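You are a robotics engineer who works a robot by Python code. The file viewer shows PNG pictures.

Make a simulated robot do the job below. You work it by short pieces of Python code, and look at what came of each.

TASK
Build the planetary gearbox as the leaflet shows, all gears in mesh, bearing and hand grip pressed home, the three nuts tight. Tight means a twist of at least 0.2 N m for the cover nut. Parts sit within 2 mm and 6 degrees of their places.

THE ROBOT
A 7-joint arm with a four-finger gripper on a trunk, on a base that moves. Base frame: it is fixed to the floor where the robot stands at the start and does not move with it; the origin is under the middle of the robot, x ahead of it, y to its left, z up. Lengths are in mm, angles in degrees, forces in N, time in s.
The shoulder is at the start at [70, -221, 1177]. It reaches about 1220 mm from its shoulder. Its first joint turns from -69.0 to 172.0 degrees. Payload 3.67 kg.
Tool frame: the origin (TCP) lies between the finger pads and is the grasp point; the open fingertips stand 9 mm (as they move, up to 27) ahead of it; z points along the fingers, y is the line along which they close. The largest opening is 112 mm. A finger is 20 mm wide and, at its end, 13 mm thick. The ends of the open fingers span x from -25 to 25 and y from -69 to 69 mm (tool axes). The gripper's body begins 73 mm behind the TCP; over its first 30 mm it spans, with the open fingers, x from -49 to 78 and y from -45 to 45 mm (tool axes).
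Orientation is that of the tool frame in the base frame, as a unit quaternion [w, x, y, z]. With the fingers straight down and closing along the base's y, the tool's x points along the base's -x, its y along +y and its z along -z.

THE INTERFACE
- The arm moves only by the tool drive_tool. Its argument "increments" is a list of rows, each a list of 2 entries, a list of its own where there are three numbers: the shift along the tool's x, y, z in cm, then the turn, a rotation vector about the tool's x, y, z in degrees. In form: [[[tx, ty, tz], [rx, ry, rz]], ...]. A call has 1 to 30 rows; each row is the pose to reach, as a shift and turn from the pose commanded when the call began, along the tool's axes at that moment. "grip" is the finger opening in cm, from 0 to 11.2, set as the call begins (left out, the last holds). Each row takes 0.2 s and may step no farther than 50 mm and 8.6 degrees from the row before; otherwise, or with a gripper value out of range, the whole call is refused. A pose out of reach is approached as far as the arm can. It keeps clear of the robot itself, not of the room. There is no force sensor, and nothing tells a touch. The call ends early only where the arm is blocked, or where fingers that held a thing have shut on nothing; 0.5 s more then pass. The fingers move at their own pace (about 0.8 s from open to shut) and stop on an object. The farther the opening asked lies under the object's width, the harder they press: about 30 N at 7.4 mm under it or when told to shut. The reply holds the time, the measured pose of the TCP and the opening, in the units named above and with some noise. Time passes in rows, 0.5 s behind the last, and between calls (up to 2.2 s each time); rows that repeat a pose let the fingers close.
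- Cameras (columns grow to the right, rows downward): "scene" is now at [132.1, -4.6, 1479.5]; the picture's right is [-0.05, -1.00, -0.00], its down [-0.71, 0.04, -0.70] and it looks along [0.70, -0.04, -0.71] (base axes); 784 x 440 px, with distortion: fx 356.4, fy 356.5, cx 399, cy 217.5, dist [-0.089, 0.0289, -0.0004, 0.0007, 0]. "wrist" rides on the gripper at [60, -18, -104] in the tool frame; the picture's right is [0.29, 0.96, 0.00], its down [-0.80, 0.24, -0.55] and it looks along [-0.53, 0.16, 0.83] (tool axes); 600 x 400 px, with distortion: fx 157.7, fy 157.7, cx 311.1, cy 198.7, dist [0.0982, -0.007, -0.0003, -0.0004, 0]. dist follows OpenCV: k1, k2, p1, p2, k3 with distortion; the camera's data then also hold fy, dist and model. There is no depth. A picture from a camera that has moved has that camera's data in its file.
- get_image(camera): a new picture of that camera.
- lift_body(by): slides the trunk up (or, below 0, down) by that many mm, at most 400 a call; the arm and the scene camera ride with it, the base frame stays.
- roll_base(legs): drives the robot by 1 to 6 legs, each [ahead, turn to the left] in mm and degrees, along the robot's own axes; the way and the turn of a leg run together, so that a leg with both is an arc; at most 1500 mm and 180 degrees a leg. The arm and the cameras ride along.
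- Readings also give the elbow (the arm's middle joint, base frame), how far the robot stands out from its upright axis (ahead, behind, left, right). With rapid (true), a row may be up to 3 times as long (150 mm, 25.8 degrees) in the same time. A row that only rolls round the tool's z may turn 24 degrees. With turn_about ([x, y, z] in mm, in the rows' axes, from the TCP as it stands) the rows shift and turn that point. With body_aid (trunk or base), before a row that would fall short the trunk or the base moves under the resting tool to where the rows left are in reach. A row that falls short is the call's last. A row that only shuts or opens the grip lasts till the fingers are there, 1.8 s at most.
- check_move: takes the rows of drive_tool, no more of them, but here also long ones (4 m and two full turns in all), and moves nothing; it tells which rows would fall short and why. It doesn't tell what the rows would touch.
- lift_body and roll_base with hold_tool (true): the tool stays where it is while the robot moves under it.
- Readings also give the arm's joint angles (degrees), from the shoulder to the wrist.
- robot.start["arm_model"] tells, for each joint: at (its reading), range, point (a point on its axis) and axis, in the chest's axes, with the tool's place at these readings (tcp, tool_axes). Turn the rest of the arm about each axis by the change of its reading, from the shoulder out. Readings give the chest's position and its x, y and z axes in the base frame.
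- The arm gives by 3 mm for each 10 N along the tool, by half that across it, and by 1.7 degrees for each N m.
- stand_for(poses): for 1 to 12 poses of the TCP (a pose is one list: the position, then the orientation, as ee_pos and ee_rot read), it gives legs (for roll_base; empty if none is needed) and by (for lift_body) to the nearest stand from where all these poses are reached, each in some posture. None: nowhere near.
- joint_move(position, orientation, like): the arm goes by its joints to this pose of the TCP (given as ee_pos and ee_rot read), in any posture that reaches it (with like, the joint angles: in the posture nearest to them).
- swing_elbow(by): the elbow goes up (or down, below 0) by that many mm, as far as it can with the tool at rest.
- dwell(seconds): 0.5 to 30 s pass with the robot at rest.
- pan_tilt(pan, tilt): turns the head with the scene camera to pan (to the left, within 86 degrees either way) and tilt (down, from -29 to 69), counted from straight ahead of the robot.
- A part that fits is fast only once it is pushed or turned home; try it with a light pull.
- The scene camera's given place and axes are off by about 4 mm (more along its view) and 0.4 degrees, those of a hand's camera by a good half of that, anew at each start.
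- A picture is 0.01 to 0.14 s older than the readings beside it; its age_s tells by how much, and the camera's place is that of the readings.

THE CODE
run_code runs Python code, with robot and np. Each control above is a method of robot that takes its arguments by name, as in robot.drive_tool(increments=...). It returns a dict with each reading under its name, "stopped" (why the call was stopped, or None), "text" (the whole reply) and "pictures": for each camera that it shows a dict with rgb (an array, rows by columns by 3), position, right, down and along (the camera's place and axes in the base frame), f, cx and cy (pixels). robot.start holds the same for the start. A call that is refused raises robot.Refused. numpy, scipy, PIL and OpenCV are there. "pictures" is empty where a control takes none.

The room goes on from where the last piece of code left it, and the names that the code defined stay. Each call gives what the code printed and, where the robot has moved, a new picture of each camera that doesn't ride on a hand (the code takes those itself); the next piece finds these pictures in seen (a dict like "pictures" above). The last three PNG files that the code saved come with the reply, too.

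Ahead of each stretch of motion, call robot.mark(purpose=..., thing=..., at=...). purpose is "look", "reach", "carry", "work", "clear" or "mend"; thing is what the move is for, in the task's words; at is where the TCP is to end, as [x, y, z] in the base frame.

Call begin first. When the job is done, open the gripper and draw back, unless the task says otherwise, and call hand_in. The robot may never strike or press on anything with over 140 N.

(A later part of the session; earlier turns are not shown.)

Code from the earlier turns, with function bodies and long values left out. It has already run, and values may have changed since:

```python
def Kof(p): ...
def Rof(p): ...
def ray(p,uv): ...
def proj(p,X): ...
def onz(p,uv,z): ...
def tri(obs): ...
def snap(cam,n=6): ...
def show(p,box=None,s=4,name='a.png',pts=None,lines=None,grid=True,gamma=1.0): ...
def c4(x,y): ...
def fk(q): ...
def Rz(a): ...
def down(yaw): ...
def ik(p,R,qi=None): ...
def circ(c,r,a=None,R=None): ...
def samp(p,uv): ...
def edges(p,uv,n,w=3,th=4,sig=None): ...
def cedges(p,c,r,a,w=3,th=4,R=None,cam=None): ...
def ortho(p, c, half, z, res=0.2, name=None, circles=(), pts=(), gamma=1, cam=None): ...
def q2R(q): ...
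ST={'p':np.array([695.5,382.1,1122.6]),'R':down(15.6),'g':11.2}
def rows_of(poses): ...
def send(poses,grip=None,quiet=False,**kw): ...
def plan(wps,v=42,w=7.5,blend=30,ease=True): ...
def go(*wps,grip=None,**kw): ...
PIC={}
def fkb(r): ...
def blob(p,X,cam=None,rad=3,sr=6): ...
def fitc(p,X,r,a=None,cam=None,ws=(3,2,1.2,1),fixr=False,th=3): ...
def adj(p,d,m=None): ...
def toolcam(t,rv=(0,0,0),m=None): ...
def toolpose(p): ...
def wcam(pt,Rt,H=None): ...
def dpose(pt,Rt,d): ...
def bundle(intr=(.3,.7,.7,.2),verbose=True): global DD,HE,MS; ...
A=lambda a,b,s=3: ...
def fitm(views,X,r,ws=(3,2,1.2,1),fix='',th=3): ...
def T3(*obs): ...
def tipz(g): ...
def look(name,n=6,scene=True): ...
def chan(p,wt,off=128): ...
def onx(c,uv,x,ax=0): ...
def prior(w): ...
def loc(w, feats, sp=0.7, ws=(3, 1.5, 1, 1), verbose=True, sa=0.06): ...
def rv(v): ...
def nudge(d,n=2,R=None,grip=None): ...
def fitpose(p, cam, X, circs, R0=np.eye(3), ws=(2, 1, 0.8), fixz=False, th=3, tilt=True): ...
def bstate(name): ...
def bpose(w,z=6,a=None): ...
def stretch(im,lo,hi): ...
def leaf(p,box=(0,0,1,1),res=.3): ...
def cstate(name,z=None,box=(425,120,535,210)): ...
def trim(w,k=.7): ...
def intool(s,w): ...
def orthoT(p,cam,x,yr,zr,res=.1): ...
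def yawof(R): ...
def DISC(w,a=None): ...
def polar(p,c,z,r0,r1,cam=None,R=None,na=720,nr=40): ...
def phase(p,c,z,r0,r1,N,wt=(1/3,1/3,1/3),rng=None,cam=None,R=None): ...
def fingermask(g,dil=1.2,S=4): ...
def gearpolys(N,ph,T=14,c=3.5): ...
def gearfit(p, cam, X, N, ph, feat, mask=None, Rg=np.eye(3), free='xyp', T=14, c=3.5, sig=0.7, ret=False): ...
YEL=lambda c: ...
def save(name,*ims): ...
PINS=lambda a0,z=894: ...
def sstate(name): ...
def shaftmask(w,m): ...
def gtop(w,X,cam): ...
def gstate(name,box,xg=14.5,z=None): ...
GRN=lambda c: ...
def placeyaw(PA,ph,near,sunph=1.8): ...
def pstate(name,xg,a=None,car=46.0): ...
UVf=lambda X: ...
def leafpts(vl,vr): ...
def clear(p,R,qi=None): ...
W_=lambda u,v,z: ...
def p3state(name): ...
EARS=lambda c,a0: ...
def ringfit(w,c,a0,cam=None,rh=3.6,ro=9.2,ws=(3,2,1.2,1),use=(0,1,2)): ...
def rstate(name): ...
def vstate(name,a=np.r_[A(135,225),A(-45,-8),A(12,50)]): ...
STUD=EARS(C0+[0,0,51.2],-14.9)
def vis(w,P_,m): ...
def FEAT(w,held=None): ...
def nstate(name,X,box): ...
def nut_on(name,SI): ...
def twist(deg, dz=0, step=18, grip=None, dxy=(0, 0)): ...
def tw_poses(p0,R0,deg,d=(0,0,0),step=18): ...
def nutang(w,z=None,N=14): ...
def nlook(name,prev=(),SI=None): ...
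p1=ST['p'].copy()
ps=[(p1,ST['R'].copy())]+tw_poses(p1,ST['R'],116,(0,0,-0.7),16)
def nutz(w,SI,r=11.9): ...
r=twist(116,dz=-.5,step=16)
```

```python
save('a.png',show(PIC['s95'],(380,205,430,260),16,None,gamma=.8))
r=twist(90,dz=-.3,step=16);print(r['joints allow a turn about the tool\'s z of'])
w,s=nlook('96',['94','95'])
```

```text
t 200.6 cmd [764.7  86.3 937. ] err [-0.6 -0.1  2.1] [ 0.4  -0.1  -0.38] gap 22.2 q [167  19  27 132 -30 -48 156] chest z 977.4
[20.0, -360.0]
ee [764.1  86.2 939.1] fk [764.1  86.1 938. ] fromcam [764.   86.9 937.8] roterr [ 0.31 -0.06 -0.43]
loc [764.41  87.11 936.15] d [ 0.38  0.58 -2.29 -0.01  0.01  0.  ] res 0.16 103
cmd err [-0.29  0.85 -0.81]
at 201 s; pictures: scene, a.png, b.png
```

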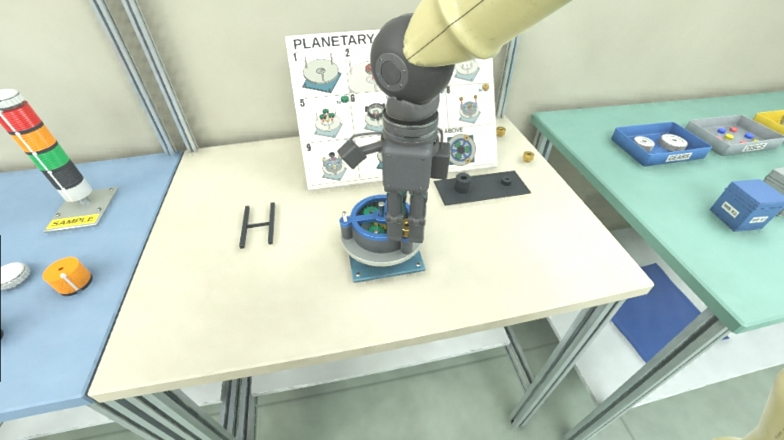

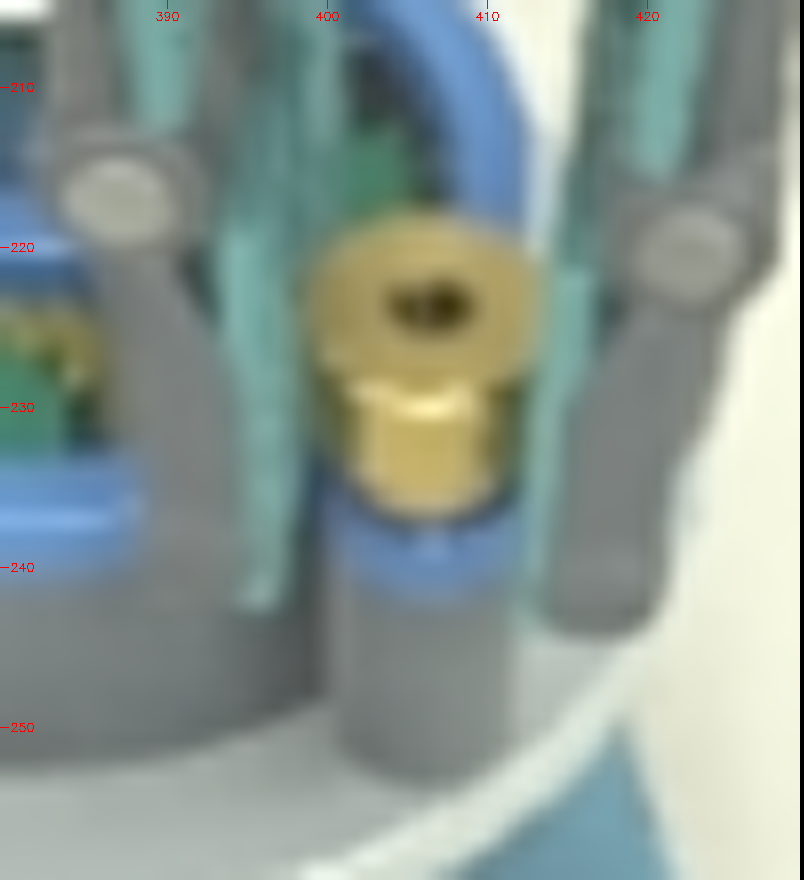

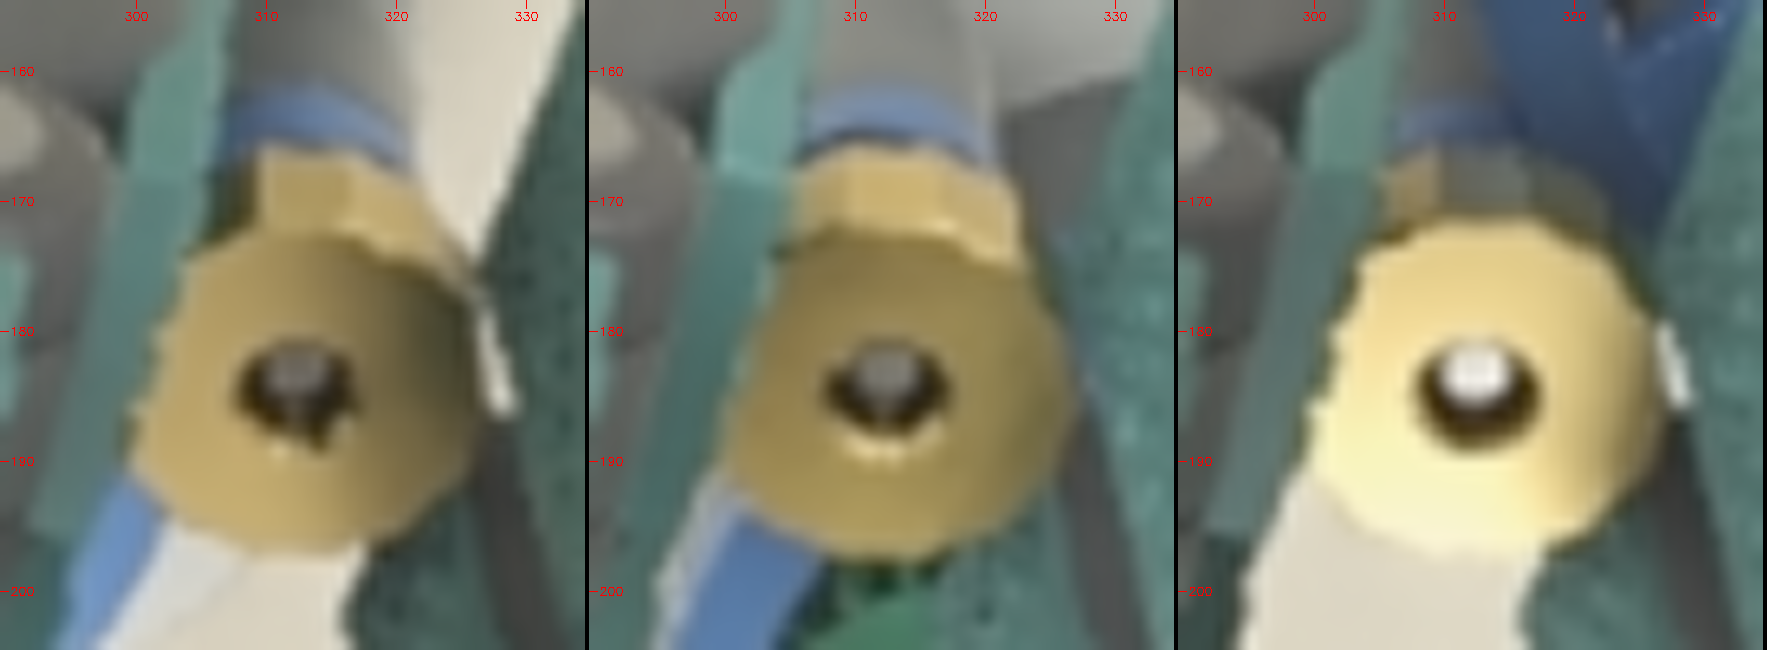

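```python
ps=[(ST['p'].copy(),ST['R'].copy())]+tw_poses(ST['p'],ST['R'],-308.6,(0,0,1.2),22)
r=send(ps,grip=33)
w,s=nlook('97',['96']);print(nutz(w,2))
p1=ST['p'].copy()
ps=[(p1,ST['R'].copy())]+tw_poses(p1,ST['R'],116,(0,0,-0.5),16)
r=send(ps,grip=12);print(r['joints allow a turn about the tool\'s z of'],r['elbow'])
w,s=nlook('98',['96','97'])
```

```text
t 204.6 cmd [764.7  86.3 938.2] err [-0.2 -1.9  0.5] [-0.04 -0.25  0.24] gap 33.6 q [ 124   48   79  132  -64  -86 -117] chest z 977.4
ee [764.5  84.4 938.7] fk [763.8  85.9 939.5] fromcam [764.4  85.2 938.9] roterr [-0.02 -0.26  0.23]
loc [764.38  84.99 937.2 ] d [-0.08  0.18 -1.62 -0.02 -0.01  0.  ] res 0.1 74
cmd err [-0.32 -1.26 -0.96]
(np.float64(923.38), array([-0.  , 11.88,  0.05,  0.52]))
t 207.5 cmd [764.7  86.3 937.7] err [-0.3 -0.2  0.1] [0.24 0.1  0.15] gap 22.2 q [138  44  63 132 -59 -76  -7] chest z 977.3
[210.0, -170.0] [748.5, -386.7, 1259.3]
ee [764.4  86.1 937.8] fk [764.2  87.5 938.8] fromcam [765.2  85.5 937.6] roterr [0.17 0.18 0.06]
loc [763.9   86.03 936.74] d [-0.9   0.23 -0.94 -0.01  0.    0.01] res 0.17 56
cmd err [-0.79 -0.22 -0.92]
at 208 s; pictures: scene, b.png
```

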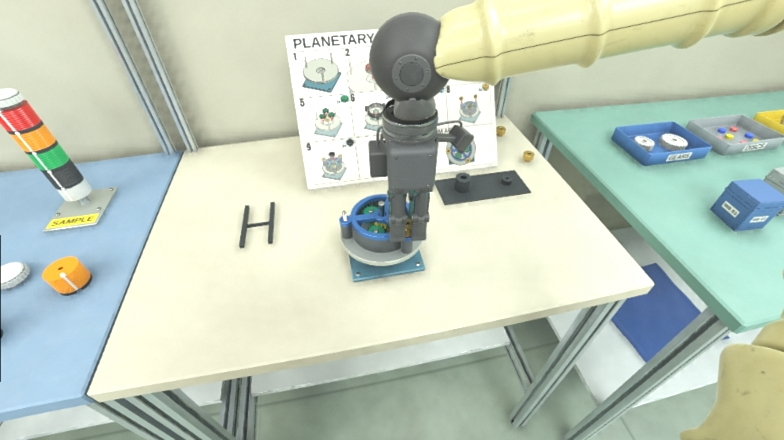

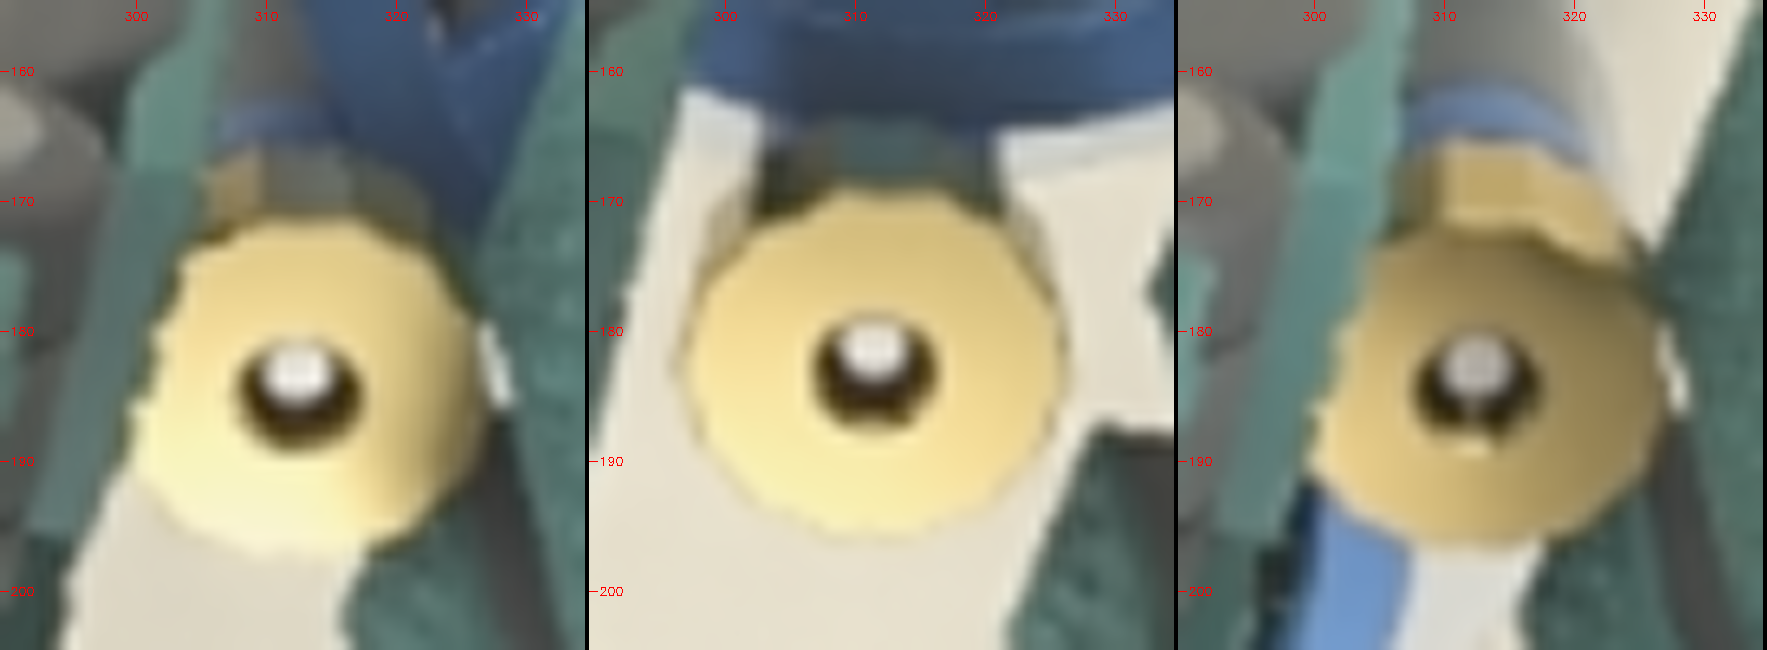

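```python
r=twist(64,dz=-.2,step=14);print(r['joints allow a turn about the tool\'s z of'])
w,s=nlook('99',['97','98'])
```

```text
t 209.1 cmd [764.7  86.3 937.5] err [-0.2 -0.3  0.1] [-0.14  0.08  0.82] gap 22.2 q [147  40  52 132 -54 -69  52] chest z 977.8
[150.0, -240.0]
ee [764.5  86.  937.6] fk [763.9  87.5 938.5] fromcam [764.3  86.3 938.3] roterr [-0.    0.21  0.8 ]
at 209 s; pictures: scene, b.png
```

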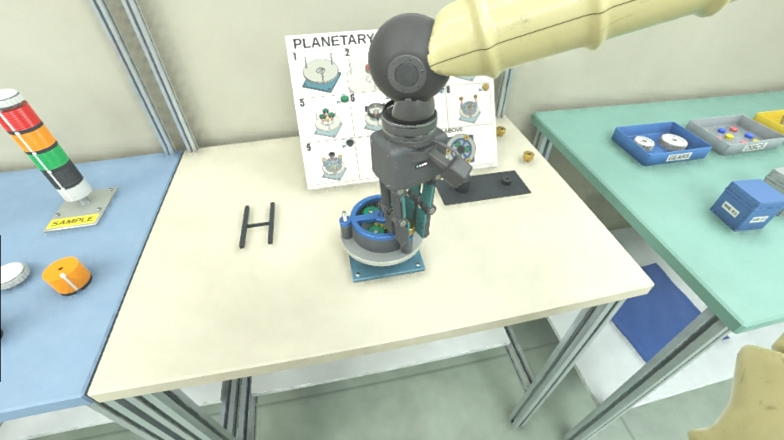

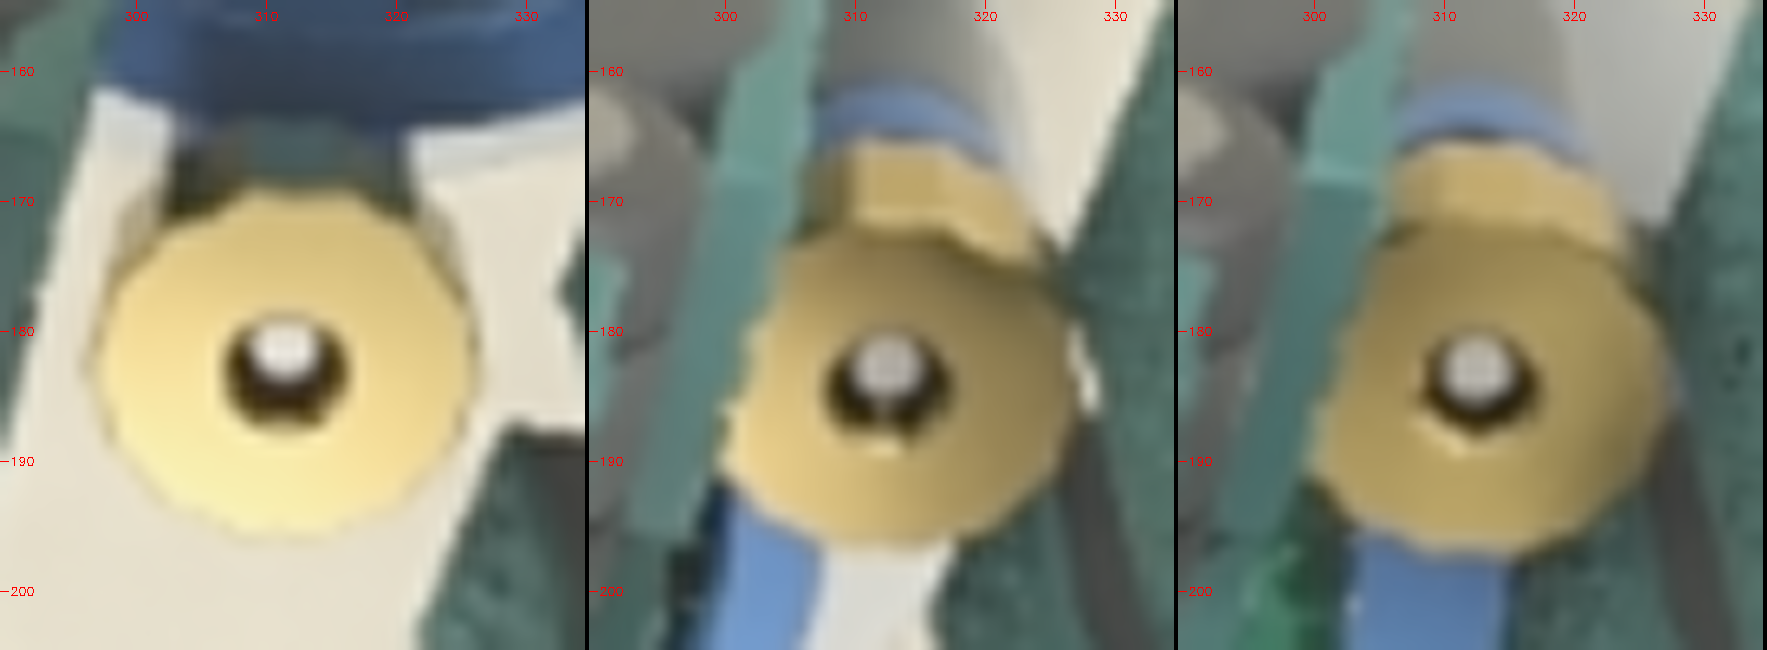

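```python
r=twist(11,step=6);print(r['joints allow a turn about the tool\'s z of'])
w,s=nlook('100',['98','99'])
save('a.png',show(w,(200,100,440,310),4.5,None),show(s,(320,150,450,285),6,None))
```

```text
t 209.8 cmd [764.7  86.3 937.5] err [-0.2 -0.4  0.1] [0.07 0.25 0.7 ] gap 22.2 q [148  39  51 132 -54 -67  62] chest z 976.5
[140.0, -250.0]
ee [764.5  85.9 937.6] fk [764.1  85.7 937. ] fromcam [763.8  86.2 936.3] roterr [0.1  0.18 0.64]
at 210 s; pictures: scene, b.png, a.png
```

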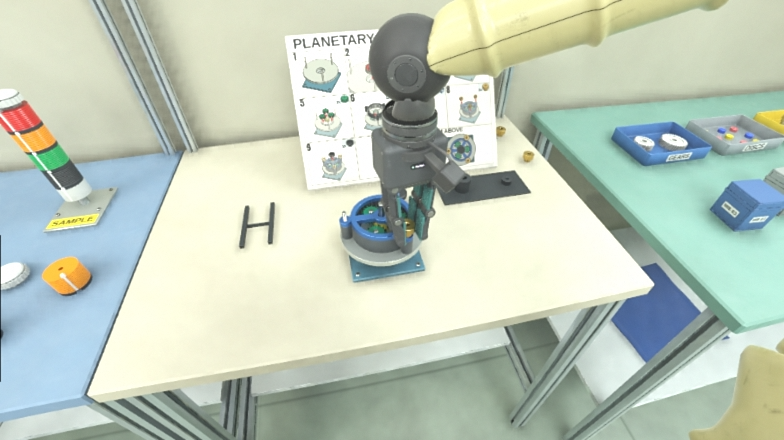

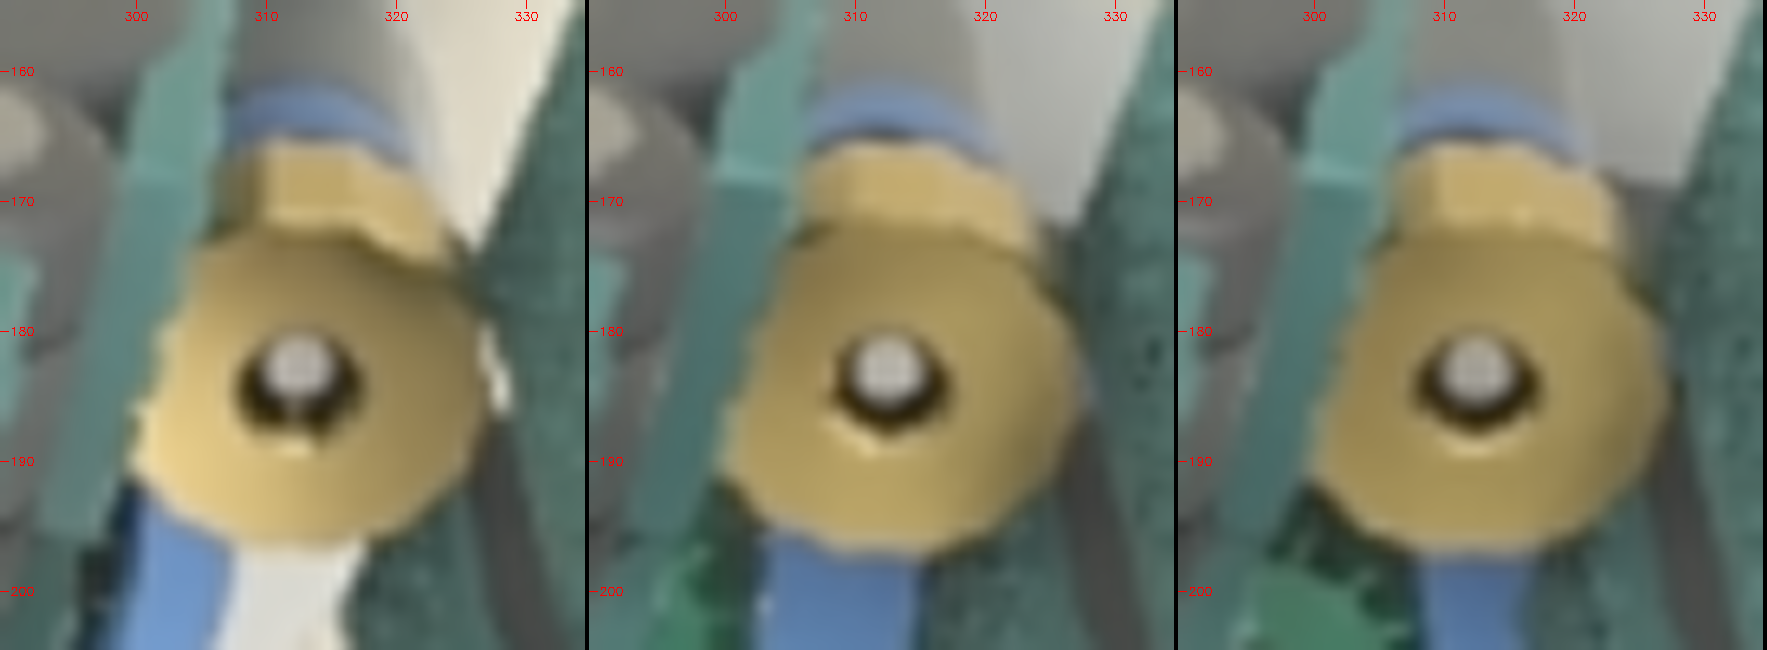

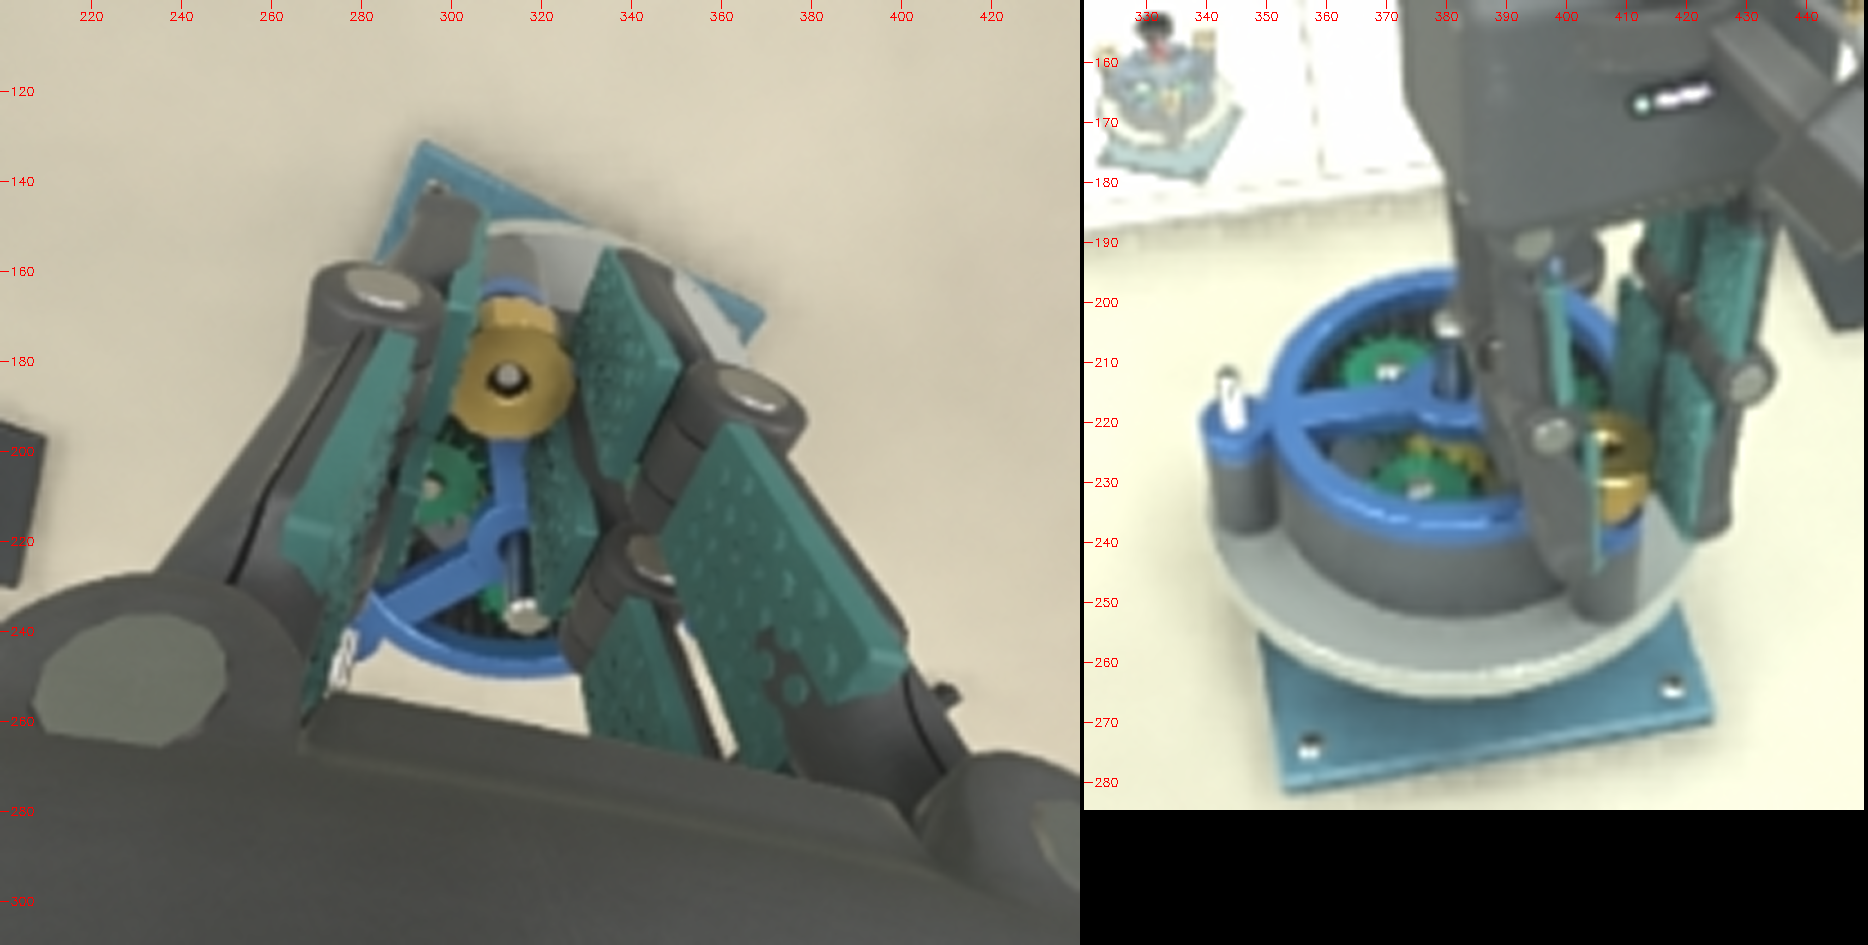

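```python
r=twist(16,step=6);print(r['joints allow a turn about the tool\'s z of'])
w,s=nlook('101',['99','100'])
```

```text
t 210.8 cmd [764.7  86.3 937.5] err [-0.2 -0.4  0.1] [0.11 0.12 1.52] gap 22.2 q [151  37  48 132 -52 -65  75] chest z 976.2
[120.0, -260.0]
ee [764.5  85.9 937.6] fk [764.2  86.4 938.1] fromcam [764.8  84.9 937.3] roterr [0.17 0.1  1.43]
at 211 s; pictures: scene, b.png
```

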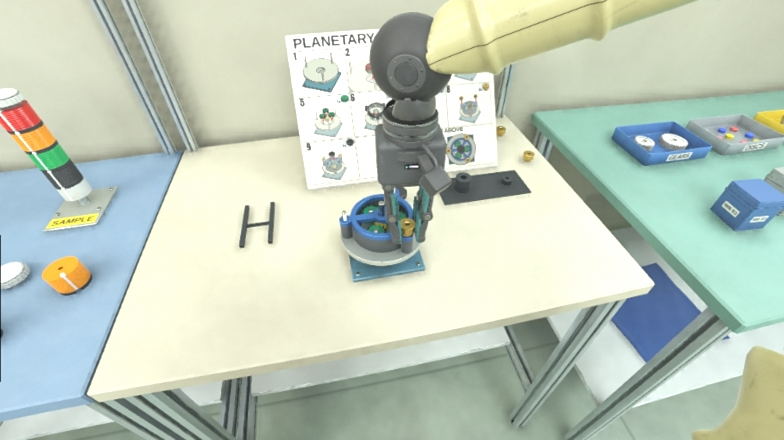

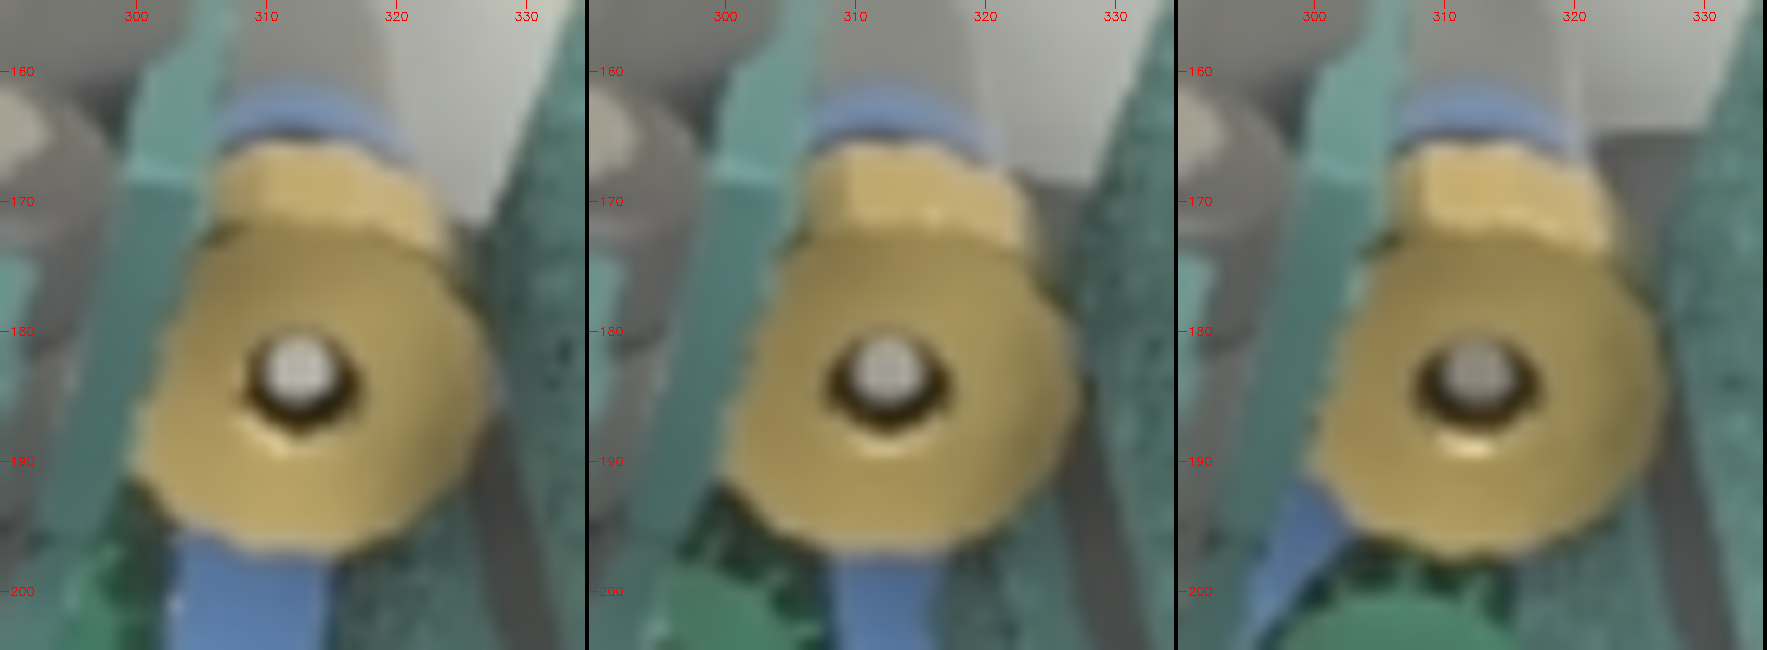

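```python
N2=np.array([1100.6,-184.3,838.6]);N3=np.array([1215.5,-137.3,838.6])
for nm,X in(('n2',N2),('n3',N3)):
    for yw in(15,60,105,150,195):
        for z in(853,900,985):
            print(nm,yw,z,clear(np.r_[X[:2],z],down(yw)))
s=PIC['s101']
save('a.png',show(s,(420,60,580,220),7,None,pts=proj(s['cam'],np.array([N2,N3]))))
```

```text
n2 15 853 {'body': np.float64(31.4), 'fing': np.float64(30.6), 'neck': np.float64(62.8), 'fore': np.float64(99.4), 'q': array([131.,  58.,  45.,  96., -71., -80.,  28.]), 'elbow': array([ 732., -484., 1150.])}
n2 15 900 {'body': np.float64(42.9), 'fing': np.float64(30.7), 'neck': np.float64(83.0), 'fore': np.float64(120.5), 'q': array([134.,  58.,  45.,  95., -69., -83.,  27.]), 'elbow': array([ 725., -482., 1166.])}
n2 15 985 {'body': np.float64(79.7), 'fing': np.float64(49.9), 'neck': np.float64(123.2), 'fore': np.float64(162.3), 'q': array([140.,  55.,  45.,  91., -64., -89.,  25.]), 'elbow': array([ 714., -471., 1203.])}
n2 60 853 {'body': np.float64(40.4), 'fing': np.float64(25.5), 'neck': np.float64(76.6), 'fore': np.float64(99.4), 'q': array([131.,  58.,  45.,  96., -71., -80., -17.]), 'elbow': array([ 732., -484., 1150.])}
n2 60 900 {'body': np.float64(58.7), 'fing': np.float64(38.8), 'neck': np.float64(94.9), 'fore': np.float64(120.5), 'q': array([134.,  58.,  45.,  95., -69., -83., -18.]), 'elbow': array([ 725., -482., 1166.])}
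n2 60 985 {'body': np.float64(91.9), 'fing': np.float64(71.9), 'neck': np.float64(128.6), 'fore': np.float64(162.2), 'q': array([140.,  55.,  45.,  91., -64., -89., -20.]), 'elbow': array([ 714., -471., 1203.])}
n2 105 853 {'body': np.float64(28.2), 'fing': np.float64(48.6), 'neck': np.float64(62.8), 'fore': np.float64(99.3), 'q': array([131.,  59.,  45.,  96., -71., -80., -62.]), 'elbow': array([ 732., -484., 1149.])}
n2 105 900 {'body': np.float64(42.6), 'fing': np.float64(48.7), 'neck': np.float64(83.0), 'fore': np.float64(120.4), 'q': array([134.,  58.,  45.,  95., -69., -83., -62.]), 'elbow': array([ 725., -482., 1166.])}
n2 105 985 {'body': np.float64(81.5), 'fing': np.float64(54.3), 'neck': np.float64(123.2), 'fore': np.float64(162.2), 'q': array([140.,  55.,  45.,  91., -64., -89., -65.]), 'elbow': array([ 714., -471., 1202.])}
n2 150 853 {'body': np.float64(44.0), 'fing': np.float64(24.8), 'neck': np.float64(76.6), 'fore': np.float64(99.2), 'q': array([ 129.,   59.,   47.,   96.,  -72.,  -81., -106.]), 'elbow': array([ 733., -487., 1141.])}
n2 150 900 {'body': np.float64(62.3), 'fing': np.float64(26.0), 'neck': np.float64(94.9), 'fore': np.float64(120.4), 'q': array([ 133.,   58.,   48.,   95.,  -70.,  -84., -107.]), 'elbow': array([ 727., -485., 1158.])}
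n2 150 985 {'body': np.float64(95.6), 'fing': np.float64(55.3), 'neck': np.float64(128.6), 'fore': np.float64(162.1), 'q': array([ 138.,   56.,   48.,   91.,  -65.,  -90., -109.]), 'elbow': array([ 717., -474., 1193.])}
n2 195 853 {'body': np.float64(30.7), 'fing': np.float64(30.6), 'neck': np.float64(62.8), 'fore': np.float64(99.2), 'q': array([ 124.,   61.,   54.,   96.,  -75.,  -84., -150.]), 'elbow': array([ 736., -495., 1116.])}
n2 195 900 {'body': np.float64(31.1), 'fing': np.float64(30.7), 'neck': np.float64(83.0), 'fore': np.float64(120.4), 'q': array([ 128.,   60.,   55.,   95.,  -73.,  -87., -151.]), 'elbow': array([ 731., -493., 1132.])}
n2 195 985 {'body': np.float64(56.2), 'fing': np.float64(49.9), 'neck': np.float64(123.2), 'fore': np.float64(162.1), 'q': array([ 133.,   58.,   56.,   91.,  -69.,  -93., -152.]), 'elbow': array([ 725., -482., 1166.])}
n3 15 853 {'body': np.float64(15.1), 'fing': np.float64(38.2), 'neck': np.float64(24.1), 'fore': np.float64(17.1), 'q': array([129.,  39.,  31.,  76., -51., -70.,  15.]), 'elbow': array([ 802., -341., 1214.])}
n3 15 900 {'body': np.float64(15.1), 'fing': np.float64(18.9), 'neck': np.float64(24.2), 'fore': np.float64(30.1), 'q': array([132.,  37.,  30.,  74., -49., -73.,  13.]), 'elbow': array([ 792., -335., 1236.])}
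n3 15 985 {'body': np.float64(15.2), 'fing': np.float64(15.2), 'neck': np.float64(43.4), 'fore': np.float64(93.2), 'q': array([137.,  33.,  25.,  70., -41., -78.,   9.]), 'elbow': array([ 772., -308., 1282.])}
n3 60 853 {'body': np.float64(17.6), 'fing': np.float64(41.8), 'neck': np.float64(9.4), 'fore': np.float64(17.1), 'q': array([129.,  39.,  31.,  76., -51., -70., -30.]), 'elbow': array([ 802., -341., 1214.])}
n3 60 900 {'body': np.float64(1.2), 'fing': np.float64(23.5), 'neck': np.float64(9.4), 'fore': np.float64(30.1), 'q': array([132.,  37.,  30.,  74., -49., -73., -32.]), 'elbow': array([ 792., -335., 1236.])}
n3 60 985 {'body': np.float64(1.8), 'fing': np.float64(9.3), 'neck': np.float64(44.3), 'fore': np.float64(93.2), 'q': array([137.,  33.,  25.,  70., -41., -78., -36.]), 'elbow': array([ 772., -308., 1282.])}
n3 105 853 {'body': np.float64(11.1), 'fing': np.float64(38.5), 'neck': np.float64(24.1), 'fore': np.float64(17.0), 'q': array([128.,  40.,  33.,  76., -53., -71., -74.]), 'elbow': array([ 803., -347., 1207.])}
n3 105 900 {'body': np.float64(11.1), 'fing': np.float64(33.1), 'neck': np.float64(24.2), 'fore': np.float64(30.0), 'q': array([131.,  39.,  32.,  74., -51., -74., -76.]), 'elbow': array([ 793., -342., 1228.])}
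n3 105 985 {'body': np.float64(11.2), 'fing': np.float64(33.1), 'neck': np.float64(43.4), 'fore': np.float64(93.2), 'q': array([136.,  35.,  28.,  70., -45., -79., -79.]), 'elbow': array([ 775., -320., 1271.])}
n3 150 853 {'body': np.float64(14.0), 'fing': np.float64(58.4), 'neck': np.float64(9.4), 'fore': np.float64(17.0), 'q': array([ 124.,   44.,   42.,   76.,  -61.,  -76., -116.]), 'elbow': array([ 807., -372., 1173.])}
n3 150 900 {'body': np.float64(0.0), 'fing': np.float64(40.0), 'neck': np.float64(9.4), 'fore': np.float64(29.9), 'q': array([ 127.,   43.,   42.,   74.,  -58.,  -79., -117.]), 'elbow': array([ 799., -367., 1195.])}
n3 150 985 {'body': np.float64(5.3), 'fing': np.float64(9.5), 'neck': np.float64(44.3), 'fore': np.float64(93.2), 'q': array([ 132.,   40.,   40.,   70.,  -54.,  -84., -120.]), 'elbow': array([ 785., -350., 1234.])}
n3 195 853 {'body': np.float64(15.1), 'fing': np.float64(38.2), 'neck': np.float64(24.1), 'fore': np.float64(16.9), 'q': array([ 116.,   48.,   57.,   76.,  -70.,  -83., -158.]), 'elbow': array([ 813., -396., 1124.])}
n3 195 900 {'body': np.float64(15.1), 'fing': np.float64(18.9), 'neck': np.float64(24.2), 'fore': np.float64(29.9), 'q': array([ 120.,   47.,   57.,   74.,  -68.,  -86., -159.]), 'elbow': array([ 807., -391., 1145.])}
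n3 195 985 {'body': np.float64(15.2), 'fing': np.float64(15.2), 'neck': np.float64(43.4), 'fore': np.float64(93.1), 'q': array([ 125.,   45.,   56.,   70.,  -65.,  -91., -161.]), 'elbow': array([ 799., -377., 1184.])}
at 211 s; pictures: a.png
```

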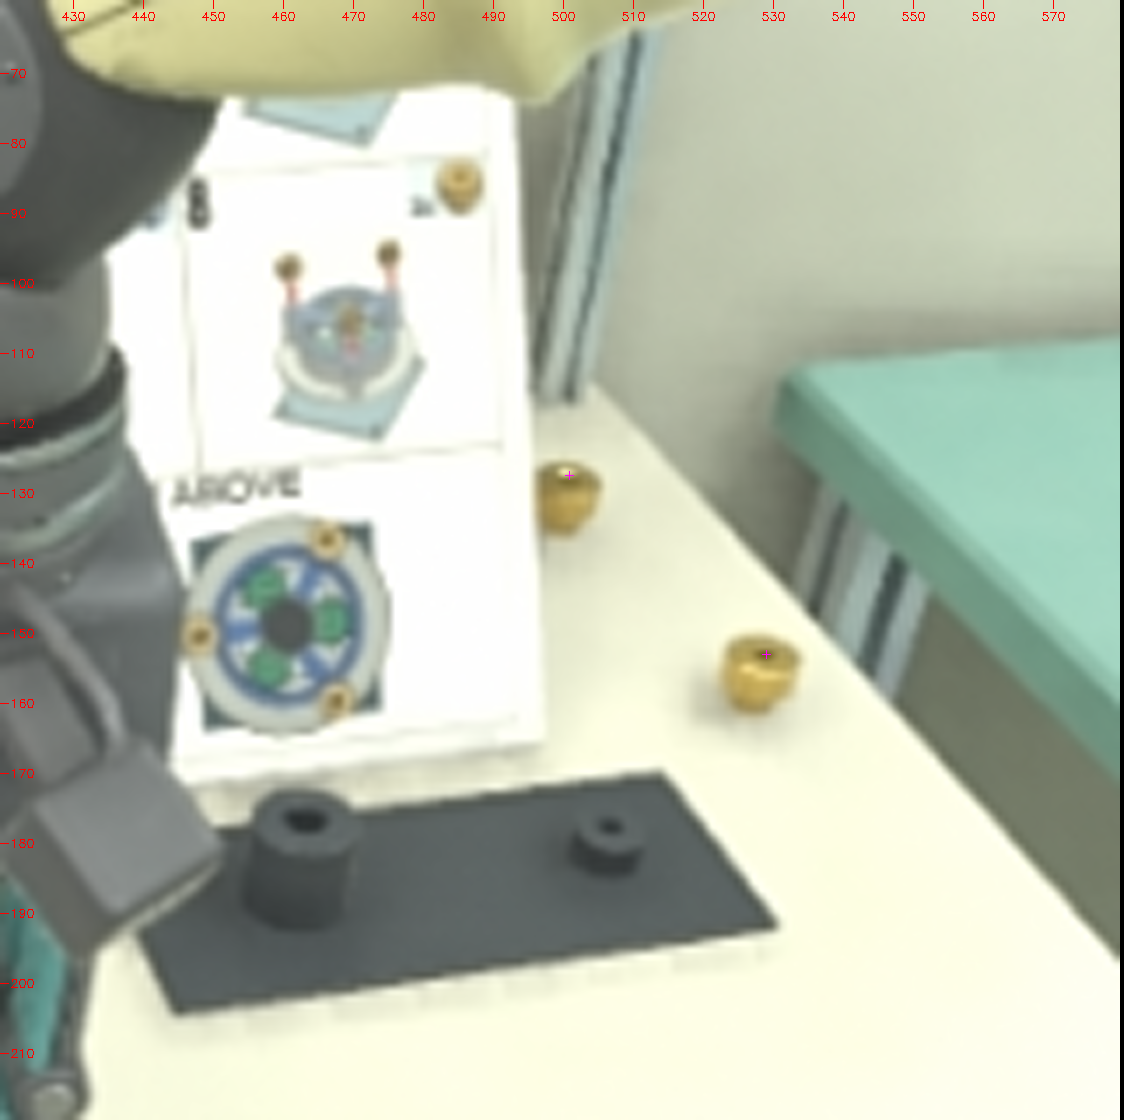

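```python
def pathclear(ps):
    o=[clear(p,R) for p,R in ps]
    return {k:float(min(x[k] for x in o)) for k in('body','fing','neck','fore')}
p0=ST['p'].copy();R0=ST['R'].copy()
robot.mark(purpose='clear',thing='cover nut',at=[p0[0],p0[1],965])
r=send([(p0,R0),(p0+[0,0,5],R0),(p0+[0,0,16],R0),(p0+[0,0,30],R0)],grip=40)
w,s=nlook('102',['101']);print(nutz(w,2))
R_=down(105)
ps=plan([(p0+[15,-15,48],None),(np.r_[N2[:2]+[-25,0],950],R_),(np.r_[N2[:2],885],R_)])
c=pathclear(ps);print(c,len(ps));assert min(c.values())>20
robot.mark(purpose='reach',thing='cover nut',at=[N2[0],N2[1],853])
r=send(ps)
w,s,t=nstate('103',N2,(480,90,580,190))
save('b.png',show(w,None,3,None))
save('c.png',show(PIC['w102'],(200,100,440,310),4.5,None),show(s,(320,150,450,285),6,None))
```

```text
t 212.5 cmd [764.7  86.3 967.5] err [1.4 0.6 1.7] [ 0.1   0.24 -0.2 ] gap 40.0 q [153  38  49 130 -49 -68  75] chest z 976.6
ee [766.1  86.9 969.2] fk [766.9  86.8 969.3] fromcam [765.8  86.4 969.3] roterr [ 0.12  0.23 -0.22]
loc [765.99  86.72 968.21] d [ 0.06  0.07 -1.05 -0.01  0.01 -0.  ] res 0.17 37
cmd err [1.29 0.47 0.75]
(np.float64(922.25), array([ 0.  , 12.1 ,  0.03, -0.31]))
{'body': 37.0, 'fing': 45.1, 'neck': 76.3, 'fore': 113.6} 17
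t 217.0 cmd [1100.6 -184.3  885. ] err [ 0.3 -1.8  0.1] [-0.11  0.23 -0.14] gap 40.0 q [131  59  48  95 -71 -84 -62] chest z 976.9
ee [1100.9 -186.1  885.1] fk [1100.7 -185.9  884.2] fromcam [1101.5 -185.6  884.1] roterr [-0.11  0.27 -0.19]
hole [1102.55 -182.94  838.6 ] 3.79 rim [1102.7  -183.04  838.6 ] 12.65 tool [-2.5  -2.27 45.96] [-2.36 -2.39 45.96]
at 217 s; pictures: scene, a.png, b.png, c.png
```

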